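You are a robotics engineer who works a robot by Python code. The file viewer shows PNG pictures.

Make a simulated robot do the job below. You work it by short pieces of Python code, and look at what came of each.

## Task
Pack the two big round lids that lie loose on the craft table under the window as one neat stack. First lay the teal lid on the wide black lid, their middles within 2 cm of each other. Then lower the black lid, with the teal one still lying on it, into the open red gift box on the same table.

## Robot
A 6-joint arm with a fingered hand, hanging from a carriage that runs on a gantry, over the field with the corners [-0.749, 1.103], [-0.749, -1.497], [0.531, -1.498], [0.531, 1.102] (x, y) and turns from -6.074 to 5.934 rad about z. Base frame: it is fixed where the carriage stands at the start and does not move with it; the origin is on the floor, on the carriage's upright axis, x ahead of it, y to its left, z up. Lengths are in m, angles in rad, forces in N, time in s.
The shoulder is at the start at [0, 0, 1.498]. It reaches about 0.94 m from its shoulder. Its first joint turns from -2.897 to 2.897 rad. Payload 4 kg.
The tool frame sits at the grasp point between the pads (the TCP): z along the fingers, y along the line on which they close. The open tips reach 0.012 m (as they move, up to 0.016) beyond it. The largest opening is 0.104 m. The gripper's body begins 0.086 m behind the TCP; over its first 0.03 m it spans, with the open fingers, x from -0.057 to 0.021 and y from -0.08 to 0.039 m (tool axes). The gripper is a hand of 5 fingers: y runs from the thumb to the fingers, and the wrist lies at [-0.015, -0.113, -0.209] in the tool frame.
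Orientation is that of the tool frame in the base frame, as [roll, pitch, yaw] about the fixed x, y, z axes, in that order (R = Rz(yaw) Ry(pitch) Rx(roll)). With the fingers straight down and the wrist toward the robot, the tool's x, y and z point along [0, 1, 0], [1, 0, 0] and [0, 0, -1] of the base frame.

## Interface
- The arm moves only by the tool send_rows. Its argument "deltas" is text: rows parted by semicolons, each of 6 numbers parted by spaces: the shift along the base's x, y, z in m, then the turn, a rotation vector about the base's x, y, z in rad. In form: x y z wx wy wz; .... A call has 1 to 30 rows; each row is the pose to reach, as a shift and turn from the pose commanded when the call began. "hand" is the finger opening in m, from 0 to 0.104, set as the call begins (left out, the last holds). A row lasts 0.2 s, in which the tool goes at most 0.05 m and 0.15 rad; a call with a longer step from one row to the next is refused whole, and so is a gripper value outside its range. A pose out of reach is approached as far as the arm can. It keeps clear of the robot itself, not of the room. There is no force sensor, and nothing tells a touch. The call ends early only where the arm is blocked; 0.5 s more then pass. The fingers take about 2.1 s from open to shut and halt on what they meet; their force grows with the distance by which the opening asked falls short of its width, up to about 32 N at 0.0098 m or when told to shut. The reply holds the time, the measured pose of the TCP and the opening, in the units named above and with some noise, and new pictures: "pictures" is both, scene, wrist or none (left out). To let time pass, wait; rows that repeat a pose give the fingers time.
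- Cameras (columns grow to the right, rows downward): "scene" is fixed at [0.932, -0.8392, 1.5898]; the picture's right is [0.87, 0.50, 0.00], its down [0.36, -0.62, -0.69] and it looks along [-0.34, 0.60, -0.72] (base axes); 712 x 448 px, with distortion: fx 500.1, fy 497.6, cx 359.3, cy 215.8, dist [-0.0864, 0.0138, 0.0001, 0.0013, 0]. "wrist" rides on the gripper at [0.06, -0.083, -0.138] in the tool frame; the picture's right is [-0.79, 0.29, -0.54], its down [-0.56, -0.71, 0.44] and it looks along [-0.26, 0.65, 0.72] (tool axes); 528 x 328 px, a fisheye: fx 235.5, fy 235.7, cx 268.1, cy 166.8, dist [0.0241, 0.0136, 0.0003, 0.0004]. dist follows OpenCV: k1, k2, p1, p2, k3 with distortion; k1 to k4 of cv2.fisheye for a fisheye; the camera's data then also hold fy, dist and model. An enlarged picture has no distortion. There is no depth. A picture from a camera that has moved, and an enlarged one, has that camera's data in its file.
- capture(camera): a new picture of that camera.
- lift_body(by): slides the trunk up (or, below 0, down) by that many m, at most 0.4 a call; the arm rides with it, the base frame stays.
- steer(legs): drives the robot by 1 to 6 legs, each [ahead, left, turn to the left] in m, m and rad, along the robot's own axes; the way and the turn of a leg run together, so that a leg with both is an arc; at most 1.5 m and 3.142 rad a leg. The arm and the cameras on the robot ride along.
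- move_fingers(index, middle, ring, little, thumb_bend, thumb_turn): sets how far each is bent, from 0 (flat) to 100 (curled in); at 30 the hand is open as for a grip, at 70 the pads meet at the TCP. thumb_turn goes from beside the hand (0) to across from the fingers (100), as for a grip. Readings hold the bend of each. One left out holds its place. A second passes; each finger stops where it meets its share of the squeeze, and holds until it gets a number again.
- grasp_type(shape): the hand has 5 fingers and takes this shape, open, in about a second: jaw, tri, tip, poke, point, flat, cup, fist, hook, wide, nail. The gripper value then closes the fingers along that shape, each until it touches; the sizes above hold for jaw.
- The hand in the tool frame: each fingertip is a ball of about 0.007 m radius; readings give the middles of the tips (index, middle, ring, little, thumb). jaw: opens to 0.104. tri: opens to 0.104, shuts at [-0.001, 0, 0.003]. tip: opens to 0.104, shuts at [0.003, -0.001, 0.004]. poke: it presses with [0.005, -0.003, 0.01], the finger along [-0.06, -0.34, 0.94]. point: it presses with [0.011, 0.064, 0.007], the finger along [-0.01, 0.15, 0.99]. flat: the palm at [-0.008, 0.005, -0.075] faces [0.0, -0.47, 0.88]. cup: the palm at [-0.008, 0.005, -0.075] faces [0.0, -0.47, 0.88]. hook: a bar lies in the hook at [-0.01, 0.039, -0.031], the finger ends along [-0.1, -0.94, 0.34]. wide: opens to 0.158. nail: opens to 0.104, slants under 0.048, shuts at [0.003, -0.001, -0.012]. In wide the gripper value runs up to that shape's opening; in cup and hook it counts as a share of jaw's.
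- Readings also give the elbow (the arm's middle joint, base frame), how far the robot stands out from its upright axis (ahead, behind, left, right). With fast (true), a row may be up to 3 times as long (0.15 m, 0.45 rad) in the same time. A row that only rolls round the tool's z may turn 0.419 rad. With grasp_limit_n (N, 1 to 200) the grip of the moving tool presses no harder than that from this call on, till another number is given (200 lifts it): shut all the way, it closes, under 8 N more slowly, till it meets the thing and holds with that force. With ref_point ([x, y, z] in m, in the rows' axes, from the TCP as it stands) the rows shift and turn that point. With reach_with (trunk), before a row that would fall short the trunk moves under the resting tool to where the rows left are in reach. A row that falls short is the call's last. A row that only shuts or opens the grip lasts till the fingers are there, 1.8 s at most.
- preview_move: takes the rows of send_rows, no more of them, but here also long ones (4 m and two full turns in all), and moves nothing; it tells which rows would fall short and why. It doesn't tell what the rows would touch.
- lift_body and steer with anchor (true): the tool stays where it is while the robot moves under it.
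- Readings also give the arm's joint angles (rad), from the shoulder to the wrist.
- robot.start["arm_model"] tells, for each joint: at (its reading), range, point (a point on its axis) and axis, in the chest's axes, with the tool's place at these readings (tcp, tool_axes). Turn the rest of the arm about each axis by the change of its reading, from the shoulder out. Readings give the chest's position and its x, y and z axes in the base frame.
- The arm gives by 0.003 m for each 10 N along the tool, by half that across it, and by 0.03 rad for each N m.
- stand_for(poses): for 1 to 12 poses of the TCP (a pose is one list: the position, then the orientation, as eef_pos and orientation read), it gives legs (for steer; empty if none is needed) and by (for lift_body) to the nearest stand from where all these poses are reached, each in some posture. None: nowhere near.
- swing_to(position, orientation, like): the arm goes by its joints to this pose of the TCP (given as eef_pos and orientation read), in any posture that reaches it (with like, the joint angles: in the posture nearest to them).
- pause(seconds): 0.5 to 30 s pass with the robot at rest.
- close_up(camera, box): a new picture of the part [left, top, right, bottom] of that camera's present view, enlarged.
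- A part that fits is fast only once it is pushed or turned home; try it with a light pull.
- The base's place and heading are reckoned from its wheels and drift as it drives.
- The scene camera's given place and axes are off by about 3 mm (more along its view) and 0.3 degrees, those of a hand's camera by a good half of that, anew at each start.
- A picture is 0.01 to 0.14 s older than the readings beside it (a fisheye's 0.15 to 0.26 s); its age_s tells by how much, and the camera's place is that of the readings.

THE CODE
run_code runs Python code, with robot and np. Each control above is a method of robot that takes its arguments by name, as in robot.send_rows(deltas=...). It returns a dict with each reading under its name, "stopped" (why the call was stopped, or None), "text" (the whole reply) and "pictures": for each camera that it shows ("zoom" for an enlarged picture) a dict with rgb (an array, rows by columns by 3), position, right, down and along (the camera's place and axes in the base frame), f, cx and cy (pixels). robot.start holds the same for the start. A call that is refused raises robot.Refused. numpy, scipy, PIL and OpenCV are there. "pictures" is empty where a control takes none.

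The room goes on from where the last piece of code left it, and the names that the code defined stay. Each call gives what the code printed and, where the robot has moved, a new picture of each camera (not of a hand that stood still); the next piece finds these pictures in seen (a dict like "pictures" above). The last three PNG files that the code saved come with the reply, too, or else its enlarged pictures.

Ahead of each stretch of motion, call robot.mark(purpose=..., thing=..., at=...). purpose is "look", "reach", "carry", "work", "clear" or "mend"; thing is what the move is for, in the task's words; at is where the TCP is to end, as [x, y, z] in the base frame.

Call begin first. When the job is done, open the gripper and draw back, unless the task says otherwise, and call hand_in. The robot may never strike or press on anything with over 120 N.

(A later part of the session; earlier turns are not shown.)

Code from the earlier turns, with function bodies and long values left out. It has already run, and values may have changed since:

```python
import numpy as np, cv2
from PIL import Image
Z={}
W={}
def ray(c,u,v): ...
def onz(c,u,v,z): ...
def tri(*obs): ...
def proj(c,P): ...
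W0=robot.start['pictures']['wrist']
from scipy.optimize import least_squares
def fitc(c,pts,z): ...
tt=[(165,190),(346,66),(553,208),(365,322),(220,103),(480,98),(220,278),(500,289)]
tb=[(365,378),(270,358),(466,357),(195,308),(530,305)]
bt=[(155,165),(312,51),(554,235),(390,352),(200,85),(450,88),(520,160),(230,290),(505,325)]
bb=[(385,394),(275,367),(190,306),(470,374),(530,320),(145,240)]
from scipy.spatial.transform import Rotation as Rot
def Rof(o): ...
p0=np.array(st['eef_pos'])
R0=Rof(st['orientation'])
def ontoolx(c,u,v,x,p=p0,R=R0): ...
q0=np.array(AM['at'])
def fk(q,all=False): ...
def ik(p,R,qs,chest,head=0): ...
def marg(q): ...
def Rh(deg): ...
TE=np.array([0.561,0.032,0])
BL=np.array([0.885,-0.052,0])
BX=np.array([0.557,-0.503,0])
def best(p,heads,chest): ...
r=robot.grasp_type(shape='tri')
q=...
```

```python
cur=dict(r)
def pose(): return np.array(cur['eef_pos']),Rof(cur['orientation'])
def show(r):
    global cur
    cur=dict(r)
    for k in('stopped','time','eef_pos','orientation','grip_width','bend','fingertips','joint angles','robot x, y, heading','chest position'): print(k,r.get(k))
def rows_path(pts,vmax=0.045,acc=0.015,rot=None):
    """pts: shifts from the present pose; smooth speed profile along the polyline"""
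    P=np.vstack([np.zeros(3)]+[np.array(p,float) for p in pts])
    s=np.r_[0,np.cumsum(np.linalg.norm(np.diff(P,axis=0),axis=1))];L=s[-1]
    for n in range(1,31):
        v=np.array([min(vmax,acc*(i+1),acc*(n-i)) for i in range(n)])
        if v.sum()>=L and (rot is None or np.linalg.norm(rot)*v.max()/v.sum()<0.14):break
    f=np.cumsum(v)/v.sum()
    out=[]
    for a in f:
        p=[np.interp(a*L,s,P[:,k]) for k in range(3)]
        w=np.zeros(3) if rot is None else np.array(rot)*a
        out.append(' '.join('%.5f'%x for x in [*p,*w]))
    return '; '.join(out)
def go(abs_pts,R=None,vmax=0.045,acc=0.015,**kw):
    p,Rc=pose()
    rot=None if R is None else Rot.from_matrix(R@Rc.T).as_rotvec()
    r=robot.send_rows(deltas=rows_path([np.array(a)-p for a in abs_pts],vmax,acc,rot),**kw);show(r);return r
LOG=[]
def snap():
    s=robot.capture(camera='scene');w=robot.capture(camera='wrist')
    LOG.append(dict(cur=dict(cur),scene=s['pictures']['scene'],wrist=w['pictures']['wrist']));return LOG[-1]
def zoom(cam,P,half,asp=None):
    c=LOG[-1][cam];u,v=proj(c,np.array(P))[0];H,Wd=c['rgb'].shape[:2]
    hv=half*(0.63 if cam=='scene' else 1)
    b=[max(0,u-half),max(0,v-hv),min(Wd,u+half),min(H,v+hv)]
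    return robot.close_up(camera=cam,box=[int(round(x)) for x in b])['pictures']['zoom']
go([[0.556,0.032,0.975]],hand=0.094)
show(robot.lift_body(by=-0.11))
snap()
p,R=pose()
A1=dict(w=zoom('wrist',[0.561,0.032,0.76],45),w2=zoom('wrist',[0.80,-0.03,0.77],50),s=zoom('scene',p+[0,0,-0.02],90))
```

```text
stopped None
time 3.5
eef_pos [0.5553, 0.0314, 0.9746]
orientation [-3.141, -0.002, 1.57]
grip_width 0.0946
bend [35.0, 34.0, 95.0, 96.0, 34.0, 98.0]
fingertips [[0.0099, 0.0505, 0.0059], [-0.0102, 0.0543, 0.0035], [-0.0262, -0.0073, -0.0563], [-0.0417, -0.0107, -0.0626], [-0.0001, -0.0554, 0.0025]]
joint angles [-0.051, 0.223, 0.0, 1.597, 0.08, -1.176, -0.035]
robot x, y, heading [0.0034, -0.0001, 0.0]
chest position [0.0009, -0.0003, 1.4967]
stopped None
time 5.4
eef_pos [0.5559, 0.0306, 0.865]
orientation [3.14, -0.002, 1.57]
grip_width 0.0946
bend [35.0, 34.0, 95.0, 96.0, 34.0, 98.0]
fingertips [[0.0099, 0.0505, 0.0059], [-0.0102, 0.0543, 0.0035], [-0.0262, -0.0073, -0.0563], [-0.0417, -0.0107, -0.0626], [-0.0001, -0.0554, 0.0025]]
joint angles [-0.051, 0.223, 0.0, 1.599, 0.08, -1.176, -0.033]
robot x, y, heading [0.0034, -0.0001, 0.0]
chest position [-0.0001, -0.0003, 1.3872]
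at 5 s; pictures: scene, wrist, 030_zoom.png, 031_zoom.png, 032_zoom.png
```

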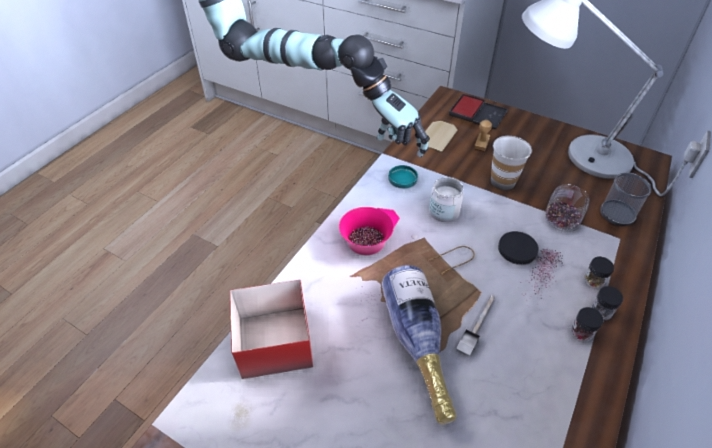

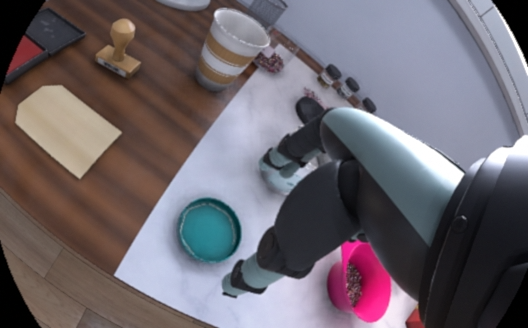

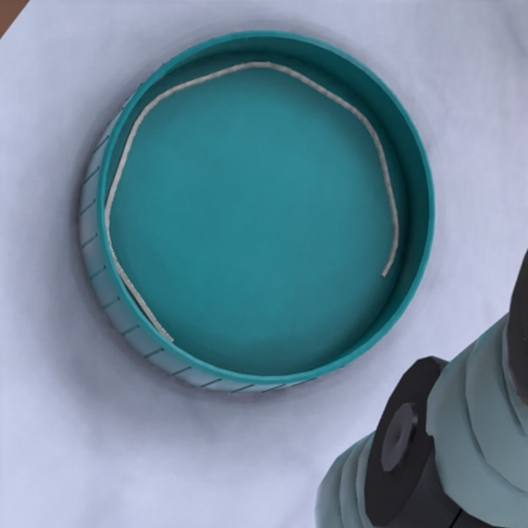

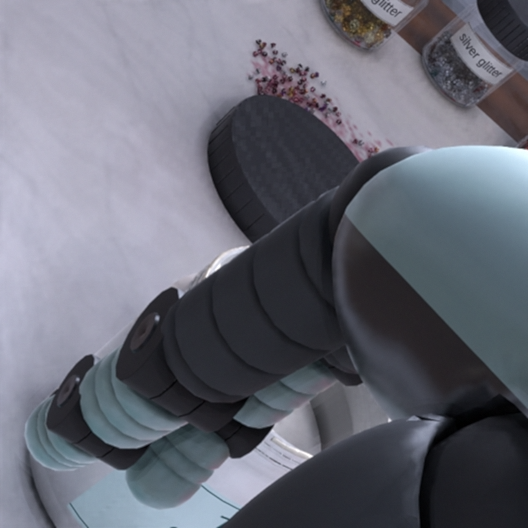

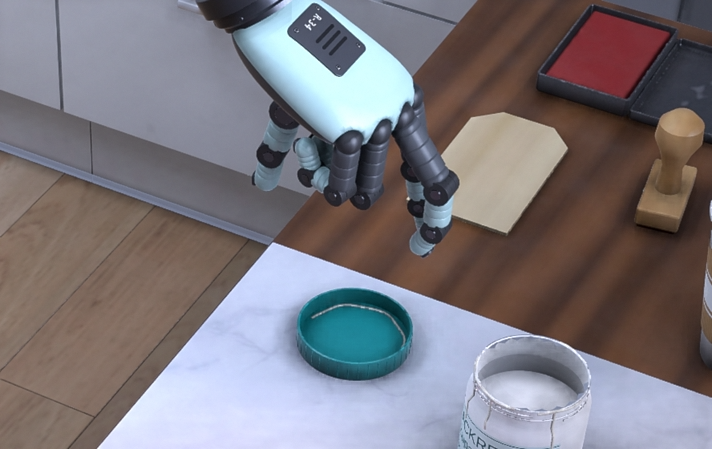

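```python
c=A1['w']
rim=[(103,215),(270,31),(435,215),(260,384),(140,95),(380,78),(385,337),(150,330),(200,46),(420,135)]
for z in(.762,.766,.77):print(z,fitc(c,rim,z))
bot=[(80,215),(88,280),(130,345),(190,386),(250,393),(95,145)]
for z in(.747,.751,.755):print(z,fitc(c,bot,z))
print('string end',tri((c,385,275),(Z['teal2'],517,266)),tri((c,171,341),(Z['teal2'],214,167)))
A1['corner']=zoom('wrist',[0.47,0.093,0.751],25)
def mark(c,pts,name,circles=()):
    im=np.ascontiguousarray(c['rgb']).copy()
    for P in pts:
        u,v=proj(c,np.array(P))[0];cv2.drawMarker(im,(int(round(u)),int(round(v))),(255,0,0),cv2.MARKER_CROSS,10,1)
        d=np.dot(np.array(P)-c['position'],c['along']);cv2.circle(im,(int(round(u)),int(round(v))),int(round(c['f']*0.007/d)),(255,255,0),1)
    for (x,y,z,rad) in circles:
        a=np.linspace(0,2*np.pi,60);q=proj(c,np.c_[x+rad*np.cos(a),y+rad*np.sin(a),z+0*a])
        cv2.polylines(im,[np.round(q*8).astype(np.int32)],True,(0,255,0),1,cv2.LINE_AA,3)
    Image.fromarray(im).save(name)
def tips():
    p,R=pose();return [p+R@np.array(t) for t in cur['fingertips']]
T=tips()
A1['s2']=zoom('scene',p+[0,0,0.01],40)
A1['w3']=zoom('wrist',p,90)
mark(A1['s2'],T,'a.png');mark(A1['w3'],T,'b.png');mark(A1['corner'],[[0.4703,0.0932,0.751]],'c.png')
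```

```text
0.762 (array([0.5678, 0.0376, 0.0367]), np.float64(0.0003))
0.766 (array([0.5662, 0.0385, 0.0361]), np.float64(0.0003))
0.77 (array([0.5647, 0.0394, 0.0355]), np.float64(0.0003))
0.747 (array([0.5683, 0.0378, 0.0377]), np.float64(0.0003))
0.751 (array([0.5669, 0.0386, 0.0371]), np.float64(0.0003))
0.755 (array([0.5654, 0.0395, 0.0365]), np.float64(0.0003))
string end (array([0.5804, 0.0179, 0.7637]), [0.0185, 0.0185]) (array([0.5311, 0.0404, 0.7533]), [0.0043, 0.0043])
at 5 s; pictures: a.png, b.png, c.png
```

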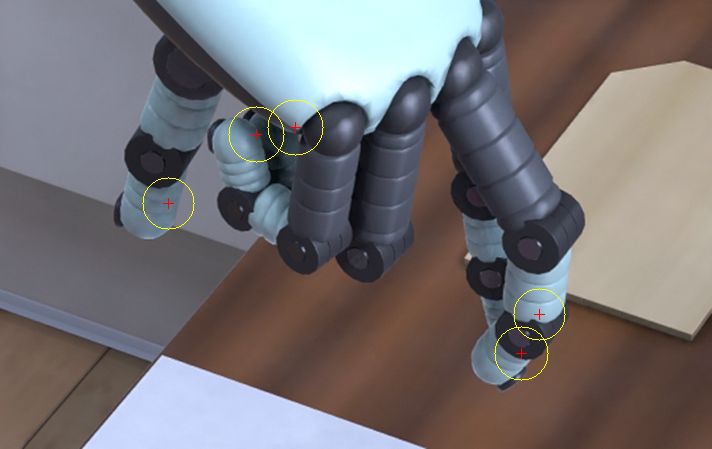

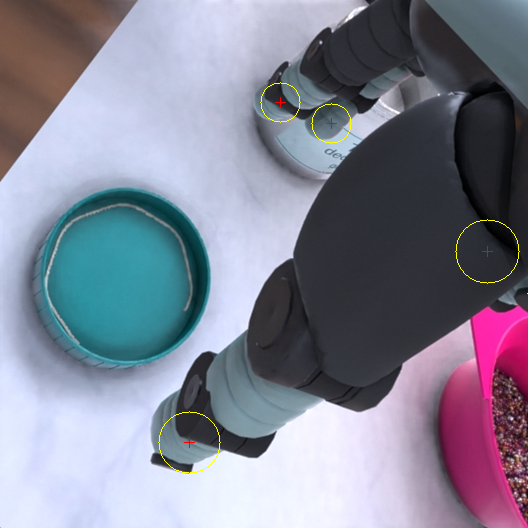

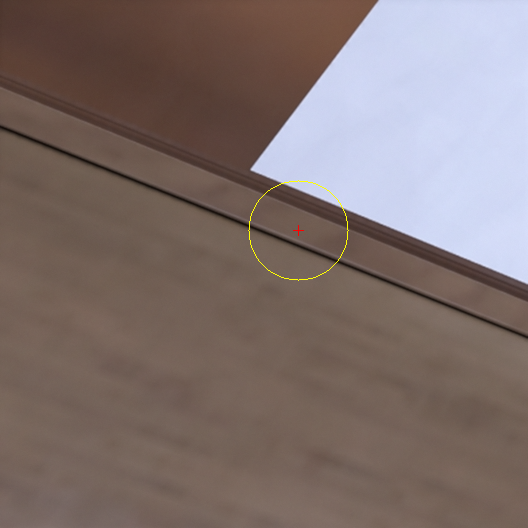

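```python
T0=[p0+R0@np.array(t) for t in [[0.0107, 0.0578, 0.0032], [-0.0095, 0.0592, 0.0045], [-0.0254, -0.0071, -0.0501], [-0.0419, -0.011, -0.0546], [-0.0004, -0.0588, 0.002]]]
T1=tips()
def corr(c,x):
    c=dict(c);M=np.array([c['right'],c['down'],c['along']]).T
    M2=M@Rot.from_rotvec(x[3:6]).as_matrix()
    c['position']=c['position']+M@x[:3];c['right'],c['down'],c['along']=M2.T
    return c
known=[('s',A1['s2'],T1[4],(147,214)),('s',A1['s2'],T1[1],(497,362)),('s',A1['s2'],T1[3],(235,145)),
       ('s',Z['hand2'],T0[1],(449,371)),('s',Z['hand'],T0[1],(428,395)),('s',Z['hand'],p0+R0@[-0.0308, 0.0587, 0.0005],(400,413)),('s',Z['hand'],p0+R0@[-0.0552, 0.0549, -0.018],(357,409)),
       ('w',W['hand2'],T0[1],(220,143)),('w',W['hand2'],T0[0],(185,121)),('w',W['hand2'],T0[4],(100,417)),('w',A1['w3'],T1[1],(328,121)),('w',A1['w3'],T1[4],(181,434))]
free={'m1':([.475,.098],[('s',Z['teal'],(75,22)),('w',W['teal'],(96,460)),('w',A1['corner'],(250,169)),('s',A1['s2'],(163,355))]),
      'm2':([1.08,.1],[('s',Z['tab2'],(525,256)),('w',W['black'],(344,134))]),
      'm3':([.47,-.738],[('s',Z['all'],(54,428)),('w',W['box'],(354,411)),('w',W['hand2'],(343,478))])}
circ=[('tt','s',Z['teal2'],tt),('tt','w',A1['w'],rim),('tb','s',Z['teal2'],tb),('tb','w',A1['w'],bot),
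      ('bt','s',Z['black2'],bt),('bb','s',Z['black2'],bb),('bt','w',A1['w2'],[(262,95),(300,108),(340,140),(232,135),(240,175),(265,212)]),('bb','w',A1['w2'],[(207,150),(218,195),(245,236)])]
def perp(c,P,uv):
    o,d=ray(c,*uv);e=np.array(P)-o;e=e-d*(e@d);return np.array([e@c['right'],e@c['down']])
def resid(x):
    X={'s':x[:6],'w':x[6:12]};tz=x[12];out=[x[:3]/[.003,.003,.005],x[3:6]/.005,x[6:9]/.002,x[9:12]/.003]
    for k,c,P,uv in known: out.append(perp(corr(c,X[k]),P,uv)/.001)
    for i,(n,(g,obs)) in enumerate(free.items()):
        P=[x[13+2*i],x[14+2*i],tz]
        for k,c,uv in obs: out.append(perp(corr(c,X[k]),P,uv)/.0012)
    t=x[19:23];b=x[23:27]
    for n,k,c,pts in circ:
        q=t if n[0]=='t' else b;z=tz+(q[3] if n[1]=='t' else 0);cc=corr(c,X[k])
        out.append(np.array([np.linalg.norm(onz(cc,u,v,z)[:2]-q[:2])-q[2] for u,v in pts])/.001)
    return np.concatenate(out)
x0=np.r_[np.zeros(12),.751,.475,.098,1.08,.1,.47,-.738,.566,.038,.0367,.015,.89,-.047,.0425,.013]
sol=least_squares(resid,x0,x_scale=.001);x=sol.x;sd=np.sqrt(np.diag(np.linalg.inv(sol.jac.T@sol.jac)))
np.set_printoptions(suppress=True,linewidth=160)
print(x.round(4));print(sd.round(4));print(sol.fun.round(1))
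XS,XW=x[:6],x[6:12]
```

```text
[ 0.0009 -0.0014  0.0017  0.0006  0.0048 -0.0024  0.0008  0.0007 -0.0015  0.0025 -0.0005  0.0017  0.7512  0.4726  0.1029  1.0872  0.1035  0.4732 -0.7341
  0.5656  0.0384  0.0364  0.0149  0.8888 -0.0454  0.0425  0.0136]
[0.002  0.0017 0.0026 0.0017 0.0019 0.0018 0.0006 0.0006 0.0009 0.002  0.0021 0.0016 0.0008 0.001  0.0011 0.0017 0.0021 0.0013 0.0017 0.0005 0.0006 0.0002
 0.0006 0.001  0.0009 0.0003 0.0005]
[ 0.3 -0.5  0.3  0.1  1.  -0.5  0.4  0.3 -0.8  0.8 -0.2  0.6 -0.6 -0.9  0.3 -0.1 -0.5 -0.7  0.7  0.1 -0.4 -0.8 -0.2 -0.3  0.2  0.9 -1.8  0.9 -0.7  0.   1.
 -2.5  0.3  0.5  1.6  0.7  0.  -0.  -0.1 -1.1  0.   0.9 -0.1 -0.  -0.   0.1 -0.1 -0.1  0.1  0.1 -0.2 -0.2  0.1  0.3  1.   0.4 -0.1  0.5 -0.1  0.3  1.   0.3
 -0.8  0.4 -0.  -0.2 -0.5  0.4  0.1 -0.5  0.1  0.3 -0.3 -0.8 -0.8 -0.6 -0.8  0.   0.1 -0.3  0.1 -0.2  0.7 -0.2  0.5 -0.2  0.5 -0.3  0.4 -2.1 -1.   0.5  0.9
 -0.3 -1.1  0.2  0.4  0.1  0.1 -0.1  0.4 -1.5  0.8  0.3  0.3  0.6  0.8]
at 5 s; pictures: none, as the robot has not moved
```

```python
TZ=0.7512
def Rg(head,tilt): return Rot.from_euler('z',head,degrees=True).as_matrix()@Rot.from_euler('y',-tilt,degrees=True).as_matrix()@Rh(0)
RG=Rg(0,1.5);print(RG@np.array([0,-0.05,0]))
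robot.mark(purpose='reach',thing='teal lid',at=[0.566,0.0384,0.766])
go([[0.566,0.0384,0.80],[0.566,0.0384,0.766]],R=RG,vmax=0.025,acc=0.008)
snap();p,R=pose()
print(np.array(tips()).round(4))
A2=dict(s=corr(zoom('scene',p+[0,0,0.01],45),XS),w=corr(zoom('wrist',p,75),XW))
mark(A2['s'],tips(),'a.png',[(0.5656,0.0384,TZ+.015,.0364)]);mark(A2['w'],tips(),'b.png',[(0.5656,0.0384,TZ+.015,.0364)])
```

```text
[-0.04998287  0.         -0.00130885]
stopped None
time 7.1
eef_pos [0.5667, 0.0392, 0.7653]
orientation [3.116, 0.004, 1.572]
grip_width 0.0946
bend [35.0, 34.0, 95.0, 96.0, 34.0, 98.0]
fingertips [[0.0099, 0.0505, 0.0059], [-0.0102, 0.0543, 0.0035], [-0.0262, -0.0073, -0.0563], [-0.0417, -0.0107, -0.0626], [-0.0001, -0.0554, 0.0025]]
joint angles [-0.065, 0.248, 0.0, 1.255, 0.063, -0.833, 0.0]
robot x, y, heading [0.0034, -0.0001, 0.0]
chest position [-0.0002, -0.0002, 1.3871]
[[ 0.6173  0.0491  0.7607]
 [ 0.6211  0.0291  0.7632]
 [ 0.558   0.0132  0.8215]
 [ 0.5545 -0.0023  0.8278]
 [ 0.5114  0.039   0.7614]]
at 7 s; pictures: scene, wrist, a.png, b.png
```

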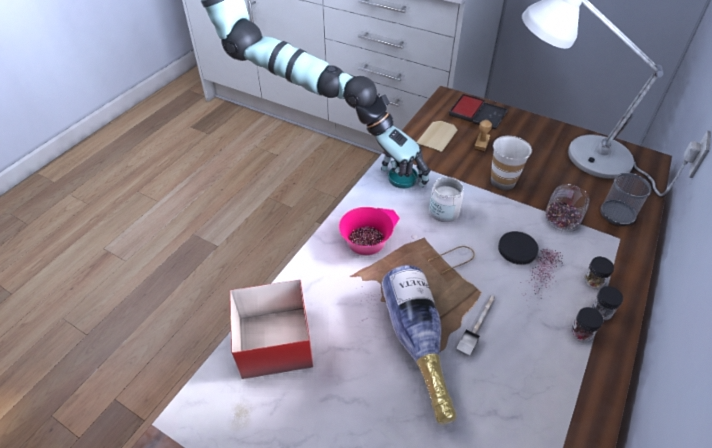

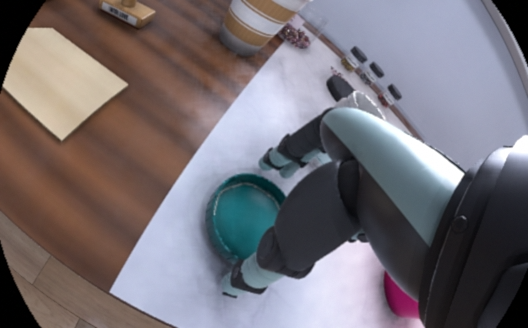

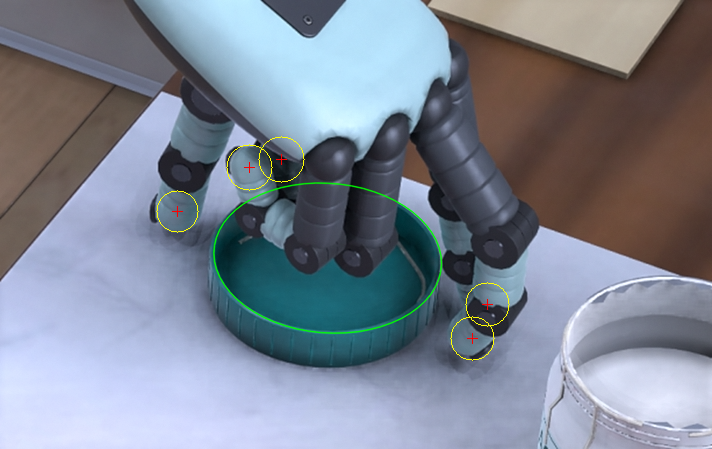

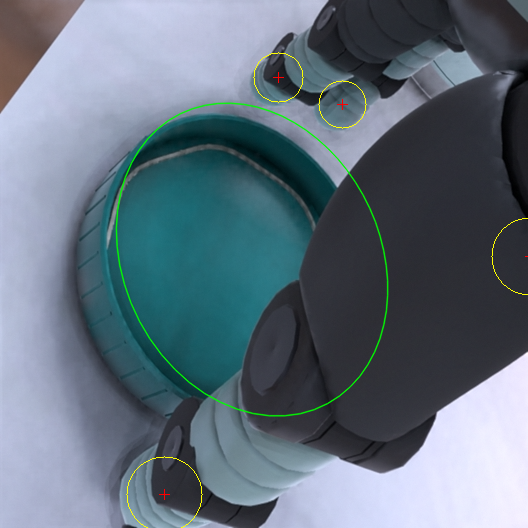

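```python
A2['w2']=zoom('wrist',[0.5656,0.0384,0.76],55)
A2['s2']=zoom('scene',[0.5656,0.0384,0.765],32)
print(A2['w2']['position'],A2['w2']['right'],A2['w2']['down'],A2['w2']['along'])
for i in range(3):
    w=robot.capture(camera='wrist');c=w['pictures']['wrist'];print(c['position'],c['right'],c['down'],w.get('eef_pos'),w.get('orientation'))
print(R.T@(A2['w2']['position']-p), R0.T@(W0['position']-p0))
```

```text
[0.4794 0.0992 0.9007] [ 0.2777 -0.7863  0.552 ] [-0.6937 -0.5616 -0.4509] [ 0.6646 -0.2576 -0.7014]
[0.4794 0.0992 0.9007] [ 0.2777 -0.7863  0.552 ] [-0.6937 -0.5616 -0.4509] None None
[0.4794 0.0992 0.9007] [ 0.2777 -0.7863  0.552 ] [-0.6937 -0.5616 -0.4509] None None
[0.4794 0.0992 0.9007] [ 0.2777 -0.7863  0.552 ] [-0.6937 -0.5616 -0.4509] None None
[ 0.05956296 -0.08372816 -0.13782706] [ 0.06040745 -0.08422917 -0.13741378]
at 7 s; pictures: 043_zoom.png, 044_zoom.png
```

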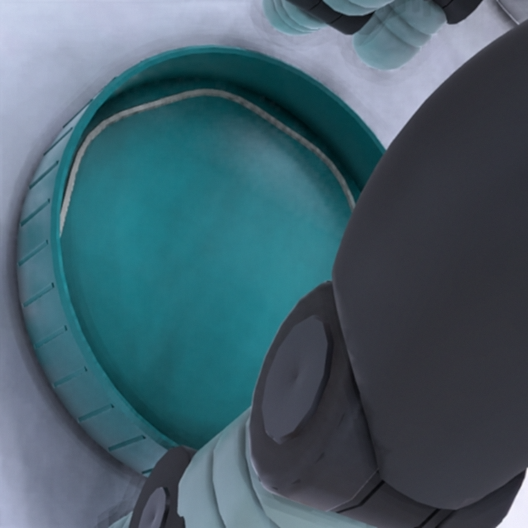

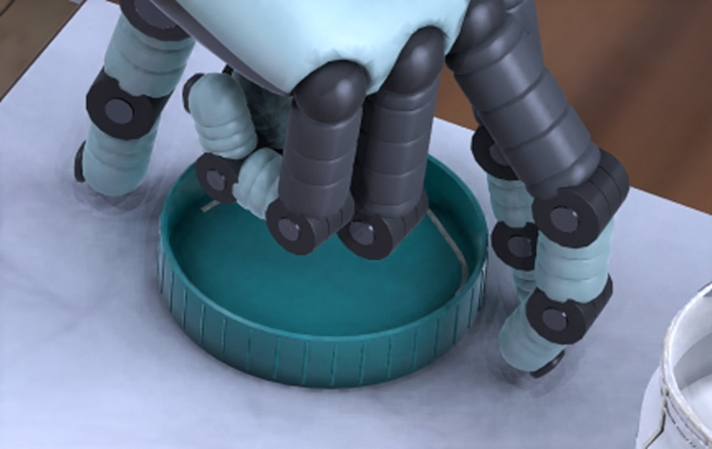

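```python
T2=tips()
rim2=[(51,250),(62,170),(110,82),(200,45),(290,62),(350,107),(380,145),(70,330),(110,395),(165,444)]
bot2=[(17,265),(27,330),(60,402),(110,452),(25,195)]
circ+= [('tt','w',A2['w2'],rim2),('tb','w',A2['w2'],bot2),('tt','s',A2['s2'],[(160,222),(488,238),(330,337),(215,304),(440,308),(455,175),(185,170)]),('tb','s',A2['s2'],[(335,387),(240,367),(430,362),(180,320)])]
known+=[('s',A2['s2'],T2[4],(113,166)),('s',A2['s2'],T2[1],(528,343)),('s',A2['s2'],T2[3],(217,102)),('w',A2['w2'],T2[1],(382,41))]
sol=least_squares(resid,x,x_scale=.001);x=sol.x;sd=np.sqrt(np.diag(np.linalg.inv(sol.jac.T@sol.jac)))
print(x.round(4));print(sd.round(4));print(sol.fun.round(1))
XS,XW=x[:6],x[6:12]
for z in(.760,.763,.766,.769):print(z,fitc(corr(A2['w2'],XW),rim2,z),fitc(corr(A1['w'],XW),rim,z),fitc(corr(Z['teal2'],XS),tt,z))
```

```text
[ 0.0017 -0.0019  0.0001 -0.0003  0.004  -0.0013  0.0022 -0.0014 -0.0037 -0.0031 -0.0066  0.0022  0.7494  0.4719  0.1047  1.0875  0.1051  0.4713 -0.7352
  0.5646  0.0398  0.0366  0.0144  0.8894 -0.045   0.0424  0.0138]
[0.0019 0.0016 0.0024 0.0015 0.0017 0.0017 0.0005 0.0005 0.0008 0.0018 0.0018 0.0016 0.0006 0.0009 0.001  0.0016 0.0021 0.0013 0.0016 0.0004 0.0004 0.0002
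 0.0005 0.0009 0.0009 0.0002 0.0005]
[ 0.6 -0.6  0.  -0.1  0.8 -0.3  1.1 -0.7 -1.9 -1.  -2.2  0.7 -0.6 -1.4  0.2 -0.6 -0.6 -1.   0.8  0.1 -0.3 -0.8 -0.  -0.3  0.4  0.9 -2.1  1.8 -0.9  1.1  0.9
 -2.7 -0.   1.4  1.5  0.6  0.3 -0.6  1.1  0.2 -0.3 -0.1  1.8 -1.1  0.3 -0.4  0.8  0.5  0.1  0.3  0.2 -0.4 -0.3 -0.7  0.7 -0.3 -0.3 -0.  -0.2 -0.4  0.   0.
  0.5  0.2  0.3  0.4 -0.5  0.5  0.6  0.5 -2.   1.6  1.9 -0.6 -0.8  2.4  1.1 -1.7  0.5  2.5  0.2 -0.6 -0.2 -0.7 -0.3 -0.8 -0.9 -1.2 -0.4 -0.3  0.2  0.1  0.7
 -0.1  0.5 -0.   0.6 -2.  -0.9  0.6  0.8 -0.4 -1.1  0.2  0.5  0.3  0.3 -0.2  0.  -1.4  0.6  0.1  0.4  0.3  0.3  0.9 -0.   0.1 -0.7 -1.  -2.  -2.6  1.1  0.8
  0.4  0.6  0.8  1.   0.6  0.7  0.7  0.1 -0.8 -0.5 -1.1 -0.3  0.4 -0.1 -0.6 -0.4 -0.9]
0.76 (array([0.5659, 0.0393, 0.0368]), np.float64(0.0007)) (array([0.5679, 0.0376, 0.0376]), np.float64(0.0003)) (array([0.5631, 0.0437, 0.0371]), np.float64(0.0006))
0.763 (array([0.5641, 0.0405, 0.0361]), np.float64(0.0007)) (array([0.5667, 0.0383, 0.0371]), np.float64(0.0003)) (array([0.5644, 0.0405, 0.0369]), np.float64(0.0006))
0.766 (array([0.5623, 0.0417, 0.0353]), np.float64(0.0006)) (array([0.5656, 0.0389, 0.0366]), np.float64(0.0003)) (array([0.5658, 0.0373, 0.0368]), np.float64(0.0006))
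0.769 (array([0.5604, 0.043 , 0.0346]), np.float64(0.0006)) (array([0.5644, 0.0396, 0.0362]), np.float64(0.0003)) (array([0.5671, 0.0341, 0.0367]), np.float64(0.0006))
at 7 s; pictures: none, as the robot has not moved
```

```python
TZ=0.750
row='-0.001 0 -0.002 0 0 0'
r=robot.send_rows(deltas='; '.join([row]*5),hand=0.0,grasp_limit_n=8);show(r)
snap();p,R=pose();print(np.array(tips()).round(4))
A3=dict(s=zoom('scene',[0.5656,0.0384,0.77],36),w=zoom('wrist',[0.5656,0.0384,0.76],65))
```

```text
stopped None
time 8.6
eef_pos [0.565, 0.0384, 0.7631]
orientation [3.116, 0.004, 1.572]
grip_width 0.0756
bend [34.0, 42.0, 96.0, 97.0, 45.0, 99.0]
fingertips [[0.0102, 0.0513, 0.0054], [-0.0104, 0.0426, 0.0041], [-0.0261, -0.007, -0.0574], [-0.0412, -0.0098, -0.0628], [0.0005, -0.0397, 0.003]]
joint angles [-0.063, 0.246, 0.0, 1.246, 0.061, -0.822, 0.002]
robot x, y, heading [0.0034, -0.0001, 0.0]
chest position [-0.0001, -0.0003, 1.3871]
[[ 0.6164  0.0486  0.759 ]
 [ 0.6077  0.028   0.7601]
 [ 0.5566  0.0125  0.8204]
 [ 0.5536 -0.0026  0.8258]
 [ 0.5254  0.0388  0.7591]]
at 9 s; pictures: scene, wrist, 051_zoom.png, 052_zoom.png
```

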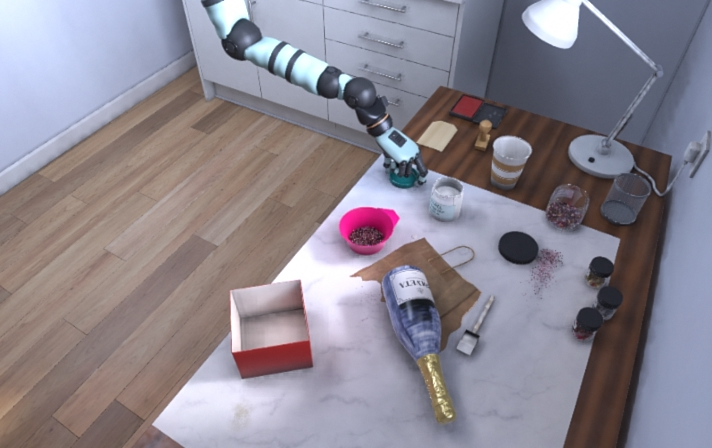

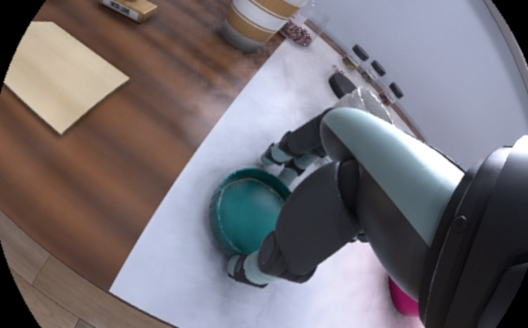

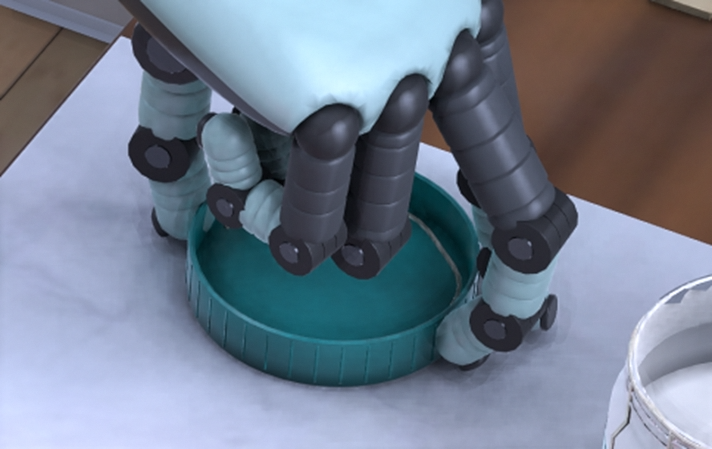

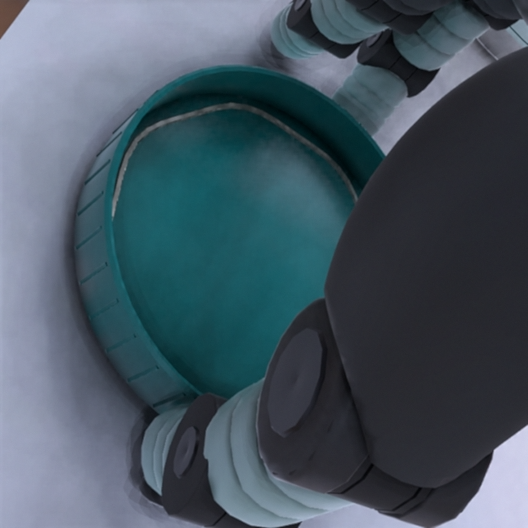

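```python
robot.mark(purpose='carry',thing='teal lid',at=[0.888,-0.045,0.777])
r=robot.send_rows(deltas='0 0 0.002 0 0 0; 0 0 0.004 0 0 0; 0 0 0.006 0 0 0; 0 0 0.008 0 0 0',hand=0.0);show(r)
snap();p,R=pose();print(np.array(tips()).round(4))
A4=dict(s=zoom('scene',p+[0,0,.005],36),w=zoom('wrist',p-[0,0,.004],65))
```

```text
stopped None
time 9.7
eef_pos [0.5646, 0.0374, 0.7716]
orientation [3.116, 0.004, 1.572]
grip_width 0.074
bend [37.0, 42.0, 100.0, 100.0, 45.0, 99.0]
fingertips [[0.0101, 0.0492, 0.0051], [-0.0104, 0.0426, 0.0041], [-0.027, -0.005, -0.0649], [-0.0429, -0.0078, -0.0698], [0.0003, -0.0395, 0.0027]]
joint angles [-0.065, 0.241, 0.0, 1.281, 0.065, -0.852, -0.002]
robot x, y, heading [0.0034, -0.0001, 0.0]
chest position [-0.0001, -0.0003, 1.3871]
[[ 0.6139  0.0475  0.7677]
 [ 0.6073  0.027   0.7686]
 [ 0.558   0.0107  0.8365]
 [ 0.5551 -0.0052  0.8413]
 [ 0.5252  0.0376  0.7679]]
at 10 s; pictures: scene, wrist, 057_zoom.png, 058_zoom.png
```

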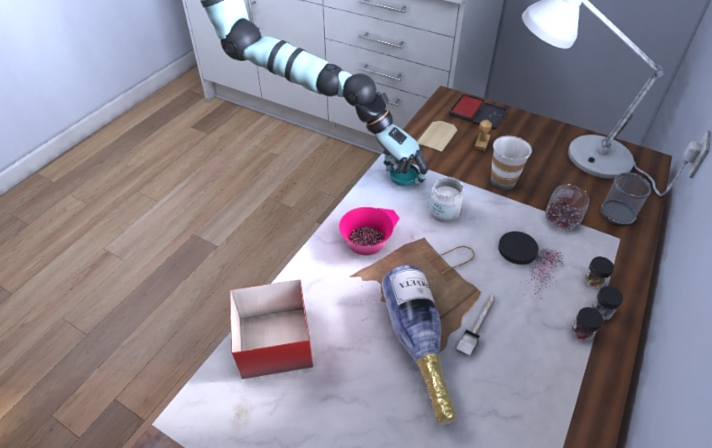

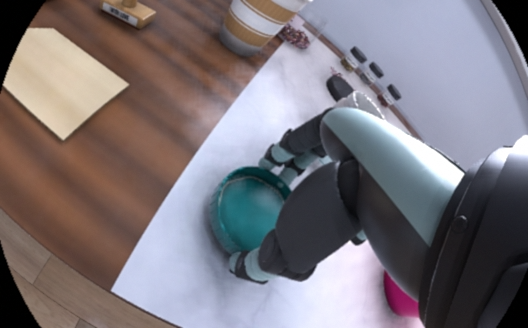

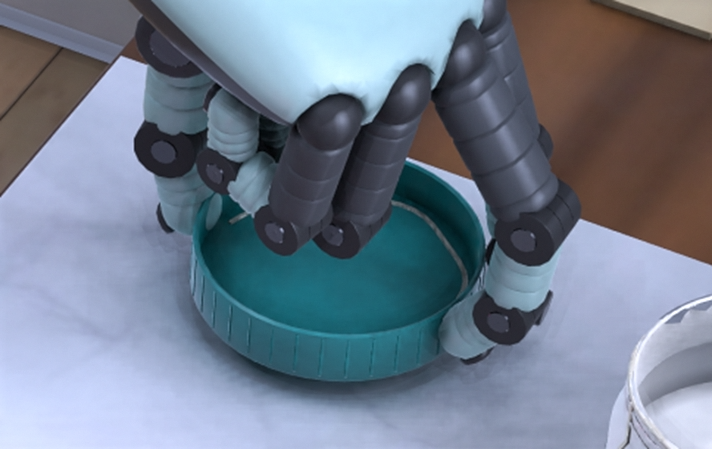

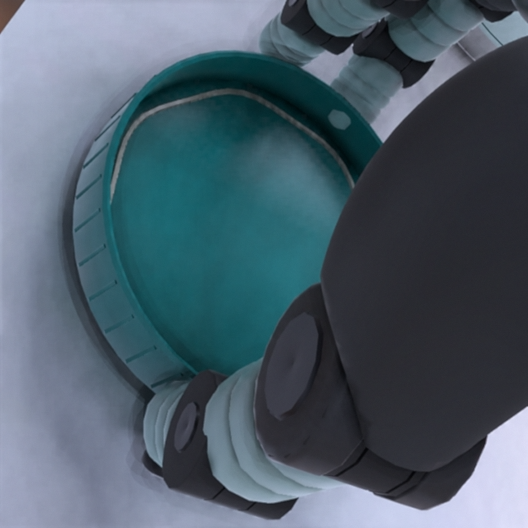

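```python
def fit3d(obs,rad,h,guess):
    """obs: (cam,pts,level) level 1 top rim / 0 bottom; returns bottom centre, tilts"""
    def f(q):
        Rl=Rot.from_rotvec([q[3],q[4],0]).as_matrix();n=Rl[:,2];out=[]
        for c,pts,l in obs:
            C=q[:3]+n*h*l
            for u,v in pts:
                o,d=ray(c,u,v);P=o+d*((C-o)@n)/(d@n);out.append(np.linalg.norm(P-C)-rad)
        return np.array(out)
    s=least_squares(f,[*guess,0,0],x_scale=[.001]*3+[.02]*2)
    return s.x[:3].round(4),np.degrees(s.x[3:]).round(1),np.abs(s.fun).max().round(4)
s,w=corr(A3['s'],XS),corr(A3['w'],XW)
print(fit3d([(s,[(187,240),(230,309),(335,343),(420,324),(478,255),(440,192),(415,175)],1),(s,[(195,318),(260,369),(340,386),(410,372)],0),(w,[(103,215),(115,150),(160,90),(235,65),(310,87),(380,150),(130,315),(180,382)],1),(w,[(74,245),(90,320),(130,385)],0)],.0366,.0146,[.565,.039,.75]))
s,w=corr(A4['s'],XS),corr(A4['w'],XW)
print(fit3d([(s,[(192,238),(235,304),(335,337),(420,320),(484,245),(445,180),(415,162)],1),(s,[(197,310),(260,364),(340,381),(410,368)],0),(w,[(102,195),(115,135),(160,76),(235,50),(310,73),(380,138),(135,300),(190,370)],1),(w,[(74,225),(90,305),(135,377)],0)],.0366,.0146,[.565,.039,.76]))
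```

```text
(array([0.5664, 0.0381, 0.7507]), array([-0.9, -0.1]), np.float64(0.0008))
(array([0.5677, 0.0387, 0.7598]), array([ 0.5, -1.1]), np.float64(0.001))
at 10 s; pictures: none, as the robot has not moved
```

```python
c=corr(Z['black'],XS);BLc=np.array([0.8894,-0.045])
for uv in[(417,271),(432,260),(453,256),(503,270),(533,279),(547,298),(403,302),(403,318),(402,358),(370,371),(383,366),(365,410)]:
    P=onz(c,*uv,TZ+.002)[:2]-BLc;print(P.round(3),round(np.linalg.norm(P),3),round(np.degrees(np.arctan2(P[1],P[0]))))
c=corr(Z['box'],XS)
print('box bottom',onz(c,174,442,TZ).round(4),onz(c,448,392,TZ).round(4))
for h in(.094,.097,.1):print(h,[onz(c,u,v,TZ+h)[:2].round(4) for u,v in[(135,340),(434,288),(401,56),(131,99)]])
for hd in(0,20,30):
  for zz in(.875,.763):
    ch=np.array([0.32,-0.083,1.387]);q,e=ik([.889,-.045,zz],Rg(hd,1.5),[0,.25,0,1.3,0,-.9,0],ch);print(hd,zz,q.round(2),round(e,4))
```

```text
[0.048 0.019] 0.051 21
[0.051 0.027] 0.058 28
[0.058 0.033] 0.066 30
[0.076 0.036] 0.084 25
[0.087 0.037] 0.094 23
[0.094 0.03 ] 0.099 18
[0.047 0.001] 0.047 1
[ 0.049 -0.007] 0.05 -8
[ 0.054 -0.026] 0.06 -25
[ 0.046 -0.038] 0.059 -39
[ 0.049 -0.033] 0.059 -34
[ 0.049 -0.056] 0.075 -49
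box bottom [ 0.5536 -0.5895  0.75  ] [ 0.6511 -0.5049  0.75  ]
0.094 [array([ 0.5518, -0.5889]), array([ 0.6501, -0.5038]), array([ 0.5657, -0.406 ]), array([ 0.4679, -0.4912])]
0.097 [array([ 0.5533, -0.5899]), array([ 0.6512, -0.5051]), array([ 0.5672, -0.4077]), array([ 0.4698, -0.4926])]
0.1 [array([ 0.5548, -0.5909]), array([ 0.6523, -0.5065]), array([ 0.5687, -0.4094]), array([ 0.4717, -0.494 ])]
0 0.875 [-0.07  0.25  0.    1.59  0.11 -1.17 -0.05] 0.0
0 0.763 [-0.06  0.25  0.    1.24  0.06 -0.82  0.01] 0.0
20 0.875 [ 0.15  0.32  0.    1.5  -0.72 -1.1   0.26] 0.0
20 0.763 [ 0.1   0.31  0.    1.16 -0.4  -0.8  -0.07] 0.0
30 0.875 [ 0.21  0.4   0.    1.4  -0.98 -1.04  0.29] 0.0
30 0.763 [ 0.16  0.37  0.    1.06 -0.59 -0.79 -0.13] 0.0
at 10 s; pictures: none, as the robot has not moved
```

```python
p,R=pose()
go([[p[0],p[1],0.87]],vmax=0.035,acc=0.012)
r=robot.steer(legs=[[0.322,-0.083,0]]);show(r)
snap();p,R=pose();print(np.array(tips()).round(4))
B1=dict(s=zoom('scene',p+[0,0,-.045],75),w=zoom('wrist',[0.889,-0.045,0.76],50),s2=zoom('scene',p+[0,0,.005],42))
```

```text
stopped None
time 11.2
eef_pos [0.5668, 0.0354, 0.8718]
orientation [3.116, 0.004, 1.572]
grip_width 0.074
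bend [37.0, 42.0, 100.0, 100.0, 45.0, 99.0]
fingertips [[0.0101, 0.0492, 0.0051], [-0.0104, 0.0426, 0.0041], [-0.027, -0.005, -0.0649], [-0.0429, -0.0078, -0.0698], [0.0003, -0.0395, 0.0027]]
joint angles [-0.068, 0.241, 0.0, 1.588, 0.112, -1.157, -0.052]
robot x, y, heading [0.0034, -0.0001, 0.0]
chest position [-0.0001, -0.0003, 1.3871]
stopped None
time 13.5
eef_pos [0.8784, -0.0485, 0.8715]
orientation [3.118, 0.004, 1.57]
grip_width 0.074
bend [37.0, 42.0, 100.0, 100.0, 45.0, 99.0]
fingertips [[0.0101, 0.0492, 0.0051], [-0.0104, 0.0426, 0.0041], [-0.027, -0.005, -0.0649], [-0.0429, -0.0078, -0.0698], [0.0003, -0.0395, 0.0027]]
joint angles [-0.07, 0.239, 0.0, 1.588, 0.113, -1.159, -0.052]
robot x, y, heading [0.3121, -0.0812, -0.003]
chest position [0.3129, -0.0838, 1.3877]
[[ 0.9277 -0.0385  0.8675]
 [ 0.9211 -0.0589  0.8684]
 [ 0.8718 -0.0752  0.9364]
 [ 0.8689 -0.0911  0.9413]
 [ 0.839  -0.0482  0.8679]]
at 13 s; pictures: scene, wrist, 064_zoom.png, 065_zoom.png, 066_zoom.png
```

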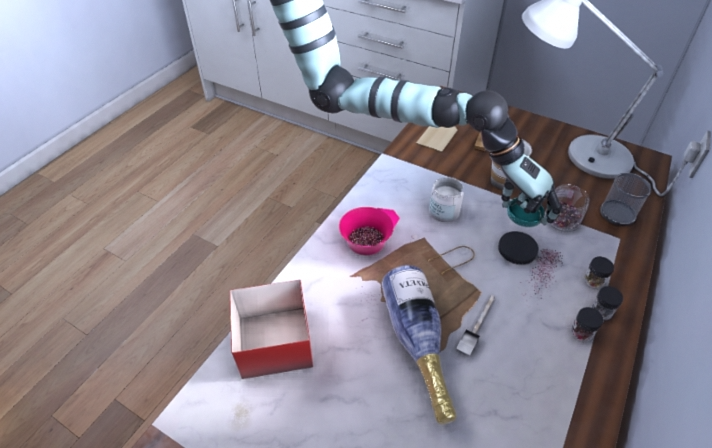

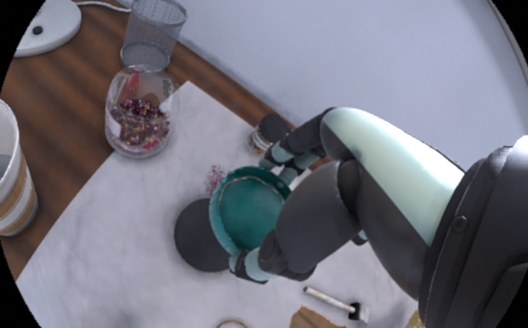

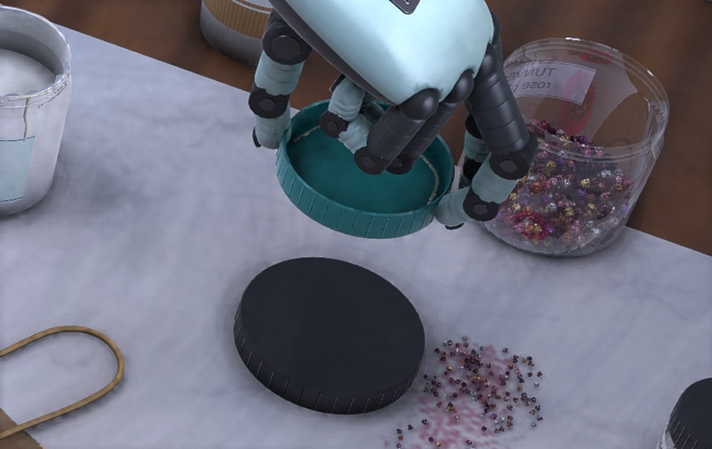

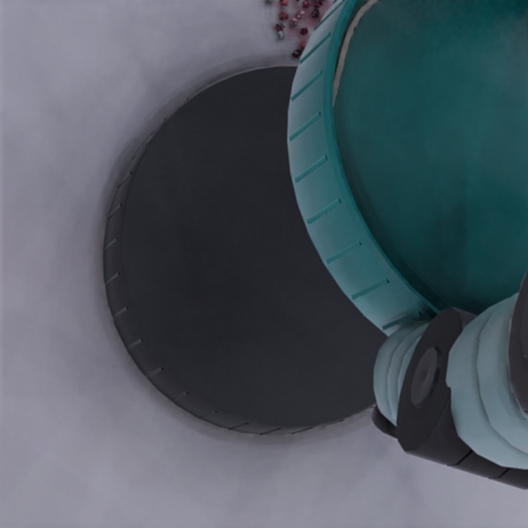

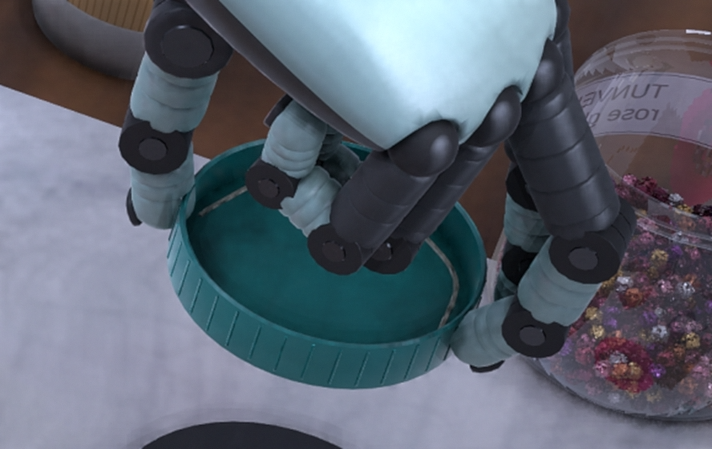

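```python
w=corr(B1['w'],XW);s=corr(B1['s2'],XS)
print('black bottom wrist',fitc(w,[(104,250),(115,322),(165,395),(250,433),(115,190),(300,431)],0.7505))
print('black top wrist',fitc(w,[(295,66),(230,77),(185,104),(375,404),(122,250)],0.7645))
print('black scene',fitc(corr(Z['black2'],XS),bb,0.7505),fitc(corr(Z['black2'],XS),bt,0.7645))
print('teal in wrist',fit3d([(w,[(288,130),(300,215),(340,288),(385,333),(300,62)],0),(w,[(324,100),(340,185),(385,262),(435,310),(340,15)],1),
     (s,[(180,215),(215,285),(300,333),(390,345),(460,318),(487,260),(465,212),(250,142),(205,165)],1),(s,[(167,255),(200,330),(280,377),(350,389),(420,374)],0)],.0366,.0146,p+[0.003,0,-.012]))
print('teal scene only',fitc(s,[(180,215),(215,285),(300,333),(390,345),(460,318),(487,260),(465,212),(250,142),(205,165)],p[2]-.012+.0146))
T=tips()
for P,uv in((T[4],(162,198)),(T[1],(481,335))): print(perp(s,P,uv).round(4))
print(p)
```

```text
black bottom wrist (array([ 0.8892, -0.0463,  0.0435]), np.float64(0.0002))
black top wrist (array([ 0.8887, -0.0465,  0.0427]), np.float64(0.0))
black scene (array([ 0.8899, -0.0455,  0.0426]), np.float64(0.0008)) (array([ 0.8894, -0.0463,  0.0423]), np.float64(0.0018))
teal in wrist (array([ 0.8794, -0.047 ,  0.8591]), array([-0.5,  0.5]), np.float64(0.001))
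teal scene only (array([ 0.8795, -0.047 ,  0.0364]), np.float64(0.0005))
[0.0009 0.0007]
[0.0002 0.0025]
[ 0.8784 -0.0485  0.8715]
at 13 s; pictures: none, as the robot has not moved
```

```python
robot.mark(purpose='carry',thing='teal lid',at=[0.889,-0.0477,0.7775])
go([[0.8895,-0.0487,0.82],[0.8895,-0.0487,0.779]],vmax=0.025,acc=0.005)
snap();p,R=pose();print(np.array(tips()).round(4))
B2=dict(s=zoom('scene',[0.889,-0.046,0.77],42),w=zoom('wrist',[0.889,-0.046,0.765],65))
```

```text
stopped None
time 15.3
eef_pos [0.8902, -0.048, 0.7779]
orientation [3.118, 0.004, 1.57]
grip_width 0.074
bend [37.0, 42.0, 100.0, 100.0, 45.0, 99.0]
fingertips [[0.0101, 0.0492, 0.0051], [-0.0104, 0.0426, 0.0041], [-0.027, -0.005, -0.0649], [-0.0429, -0.0078, -0.0698], [0.0003, -0.0395, 0.0027]]
joint angles [-0.058, 0.271, 0.0, 1.26, 0.058, -0.862, -0.003]
robot x, y, heading [0.3126, -0.0814, -0.003]
chest position [0.3134, -0.0839, 1.3877]
[[ 0.9395 -0.038   0.7739]
 [ 0.9329 -0.0584  0.7748]
 [ 0.8836 -0.0747  0.8428]
 [ 0.8807 -0.0906  0.8477]
 [ 0.8508 -0.0477  0.7743]]
at 15 s; pictures: scene, wrist, 071_zoom.png, 072_zoom.png
```

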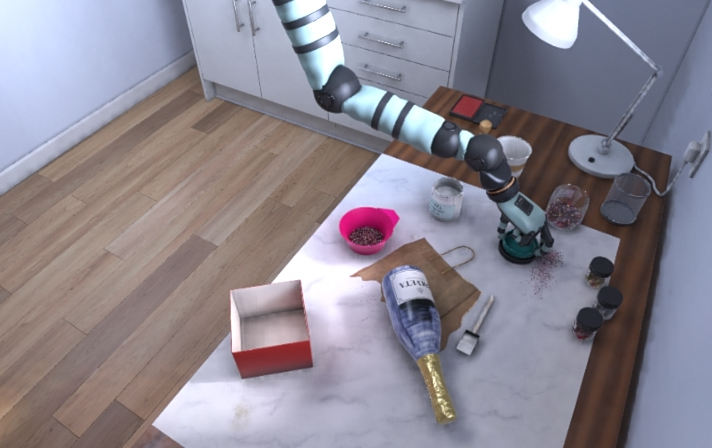

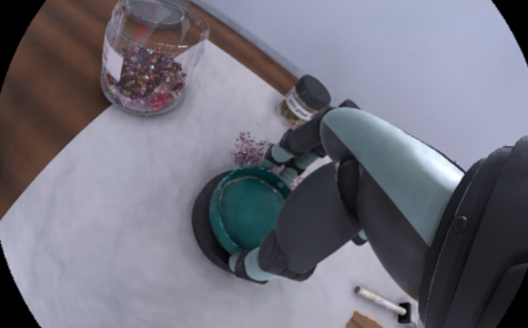

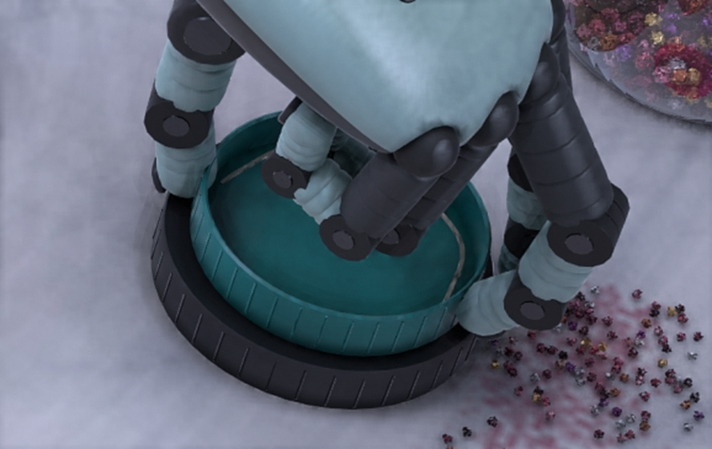

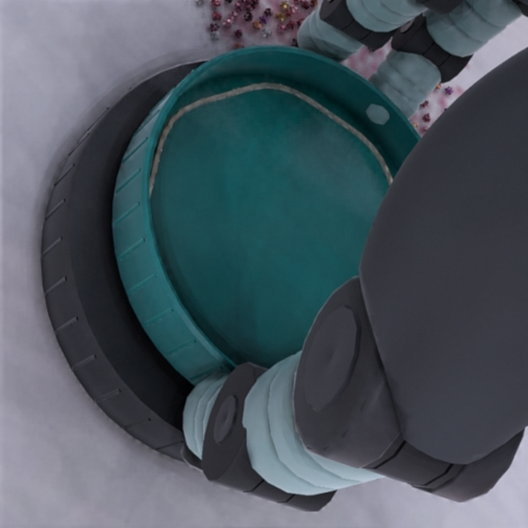

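```python
w=corr(B2['w'],XW);s=corr(B2['s'],XS)
print('teal',fit3d([(w,[(112,220),(124,292),(160,350),(192,382),(122,160)],0),(w,[(142,200),(155,272),(195,330),(235,362),(160,110),(215,58),(270,45),(345,67),(415,130)],1),
     (s,[(203,185),(235,252),(310,303),(390,315),(460,292),(491,235),(473,185),(275,112),(225,137)],1),(s,[(190,225),(220,296),(290,343),(360,356),(425,343)],0)],.0366,.0146,p+[0.001,0,-.012]))
print('black',fit3d([(w,[(41,260),(58,345),(100,408),(160,453),(50,195)],0),(w,[(205,60),(165,70),(130,93)],1),
     (s,[(150,255),(180,335),(260,391),(345,408),(430,389),(470,355)],0),(s,[(163,215),(195,295),(270,352),(345,371),(420,360)],1)],.0427,.0138,[.889,-.046,.751]))
```

```text
teal (array([ 0.8909, -0.0471,  0.7667]), array([-0.7,  0.3]), np.float64(0.0015))
black (array([ 0.8897, -0.046 ,  0.7491]), array([-2.1, -1.5]), np.float64(0.0014))
at 15 s; pictures: none, as the robot has not moved
```

```python
r=robot.send_rows(deltas='0 0.0005 -0.0015 0 0 0');print(r['eef_pos'])
robot.mark(purpose='clear',thing='teal lid',at=[0.890,-0.047,0.7765])
r=robot.send_rows(deltas='0 0 0 0 0 0',hand=0.102);show(r)
snap();p,R=pose();print(np.array(tips()).round(4))
B3=dict(s=zoom('scene',[0.889,-0.046,0.77],45),w=zoom('wrist',[0.889,-0.046,0.765],70))
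```

```text
[0.8896, -0.0482, 0.778]
stopped None
time 17.5
eef_pos [0.8896, -0.0483, 0.7778]
orientation [3.116, 0.004, 1.57]
grip_width 0.0998
bend [32.0, 31.0, 95.0, 96.0, 32.0, 98.0]
fingertips [[0.0109, 0.0541, 0.0038], [-0.0103, 0.0574, 0.0041], [-0.026, -0.0066, -0.0556], [-0.0417, -0.0094, -0.0619], [-0.0001, -0.0593, 0.002]]
joint angles [-0.059, 0.269, 0.0, 1.26, 0.061, -0.859, -0.003]
robot x, y, heading [0.3126, -0.0814, -0.003]
chest position [0.3134, -0.0839, 1.3877]
[[ 0.9438 -0.0375  0.7753]
 [ 0.9471 -0.0587  0.7752]
 [ 0.8816 -0.0741  0.8333]
 [ 0.8786 -0.0897  0.8396]
 [ 0.8304 -0.0484  0.7743]]
at 18 s; pictures: scene, wrist, 078_zoom.png, 079_zoom.png
```

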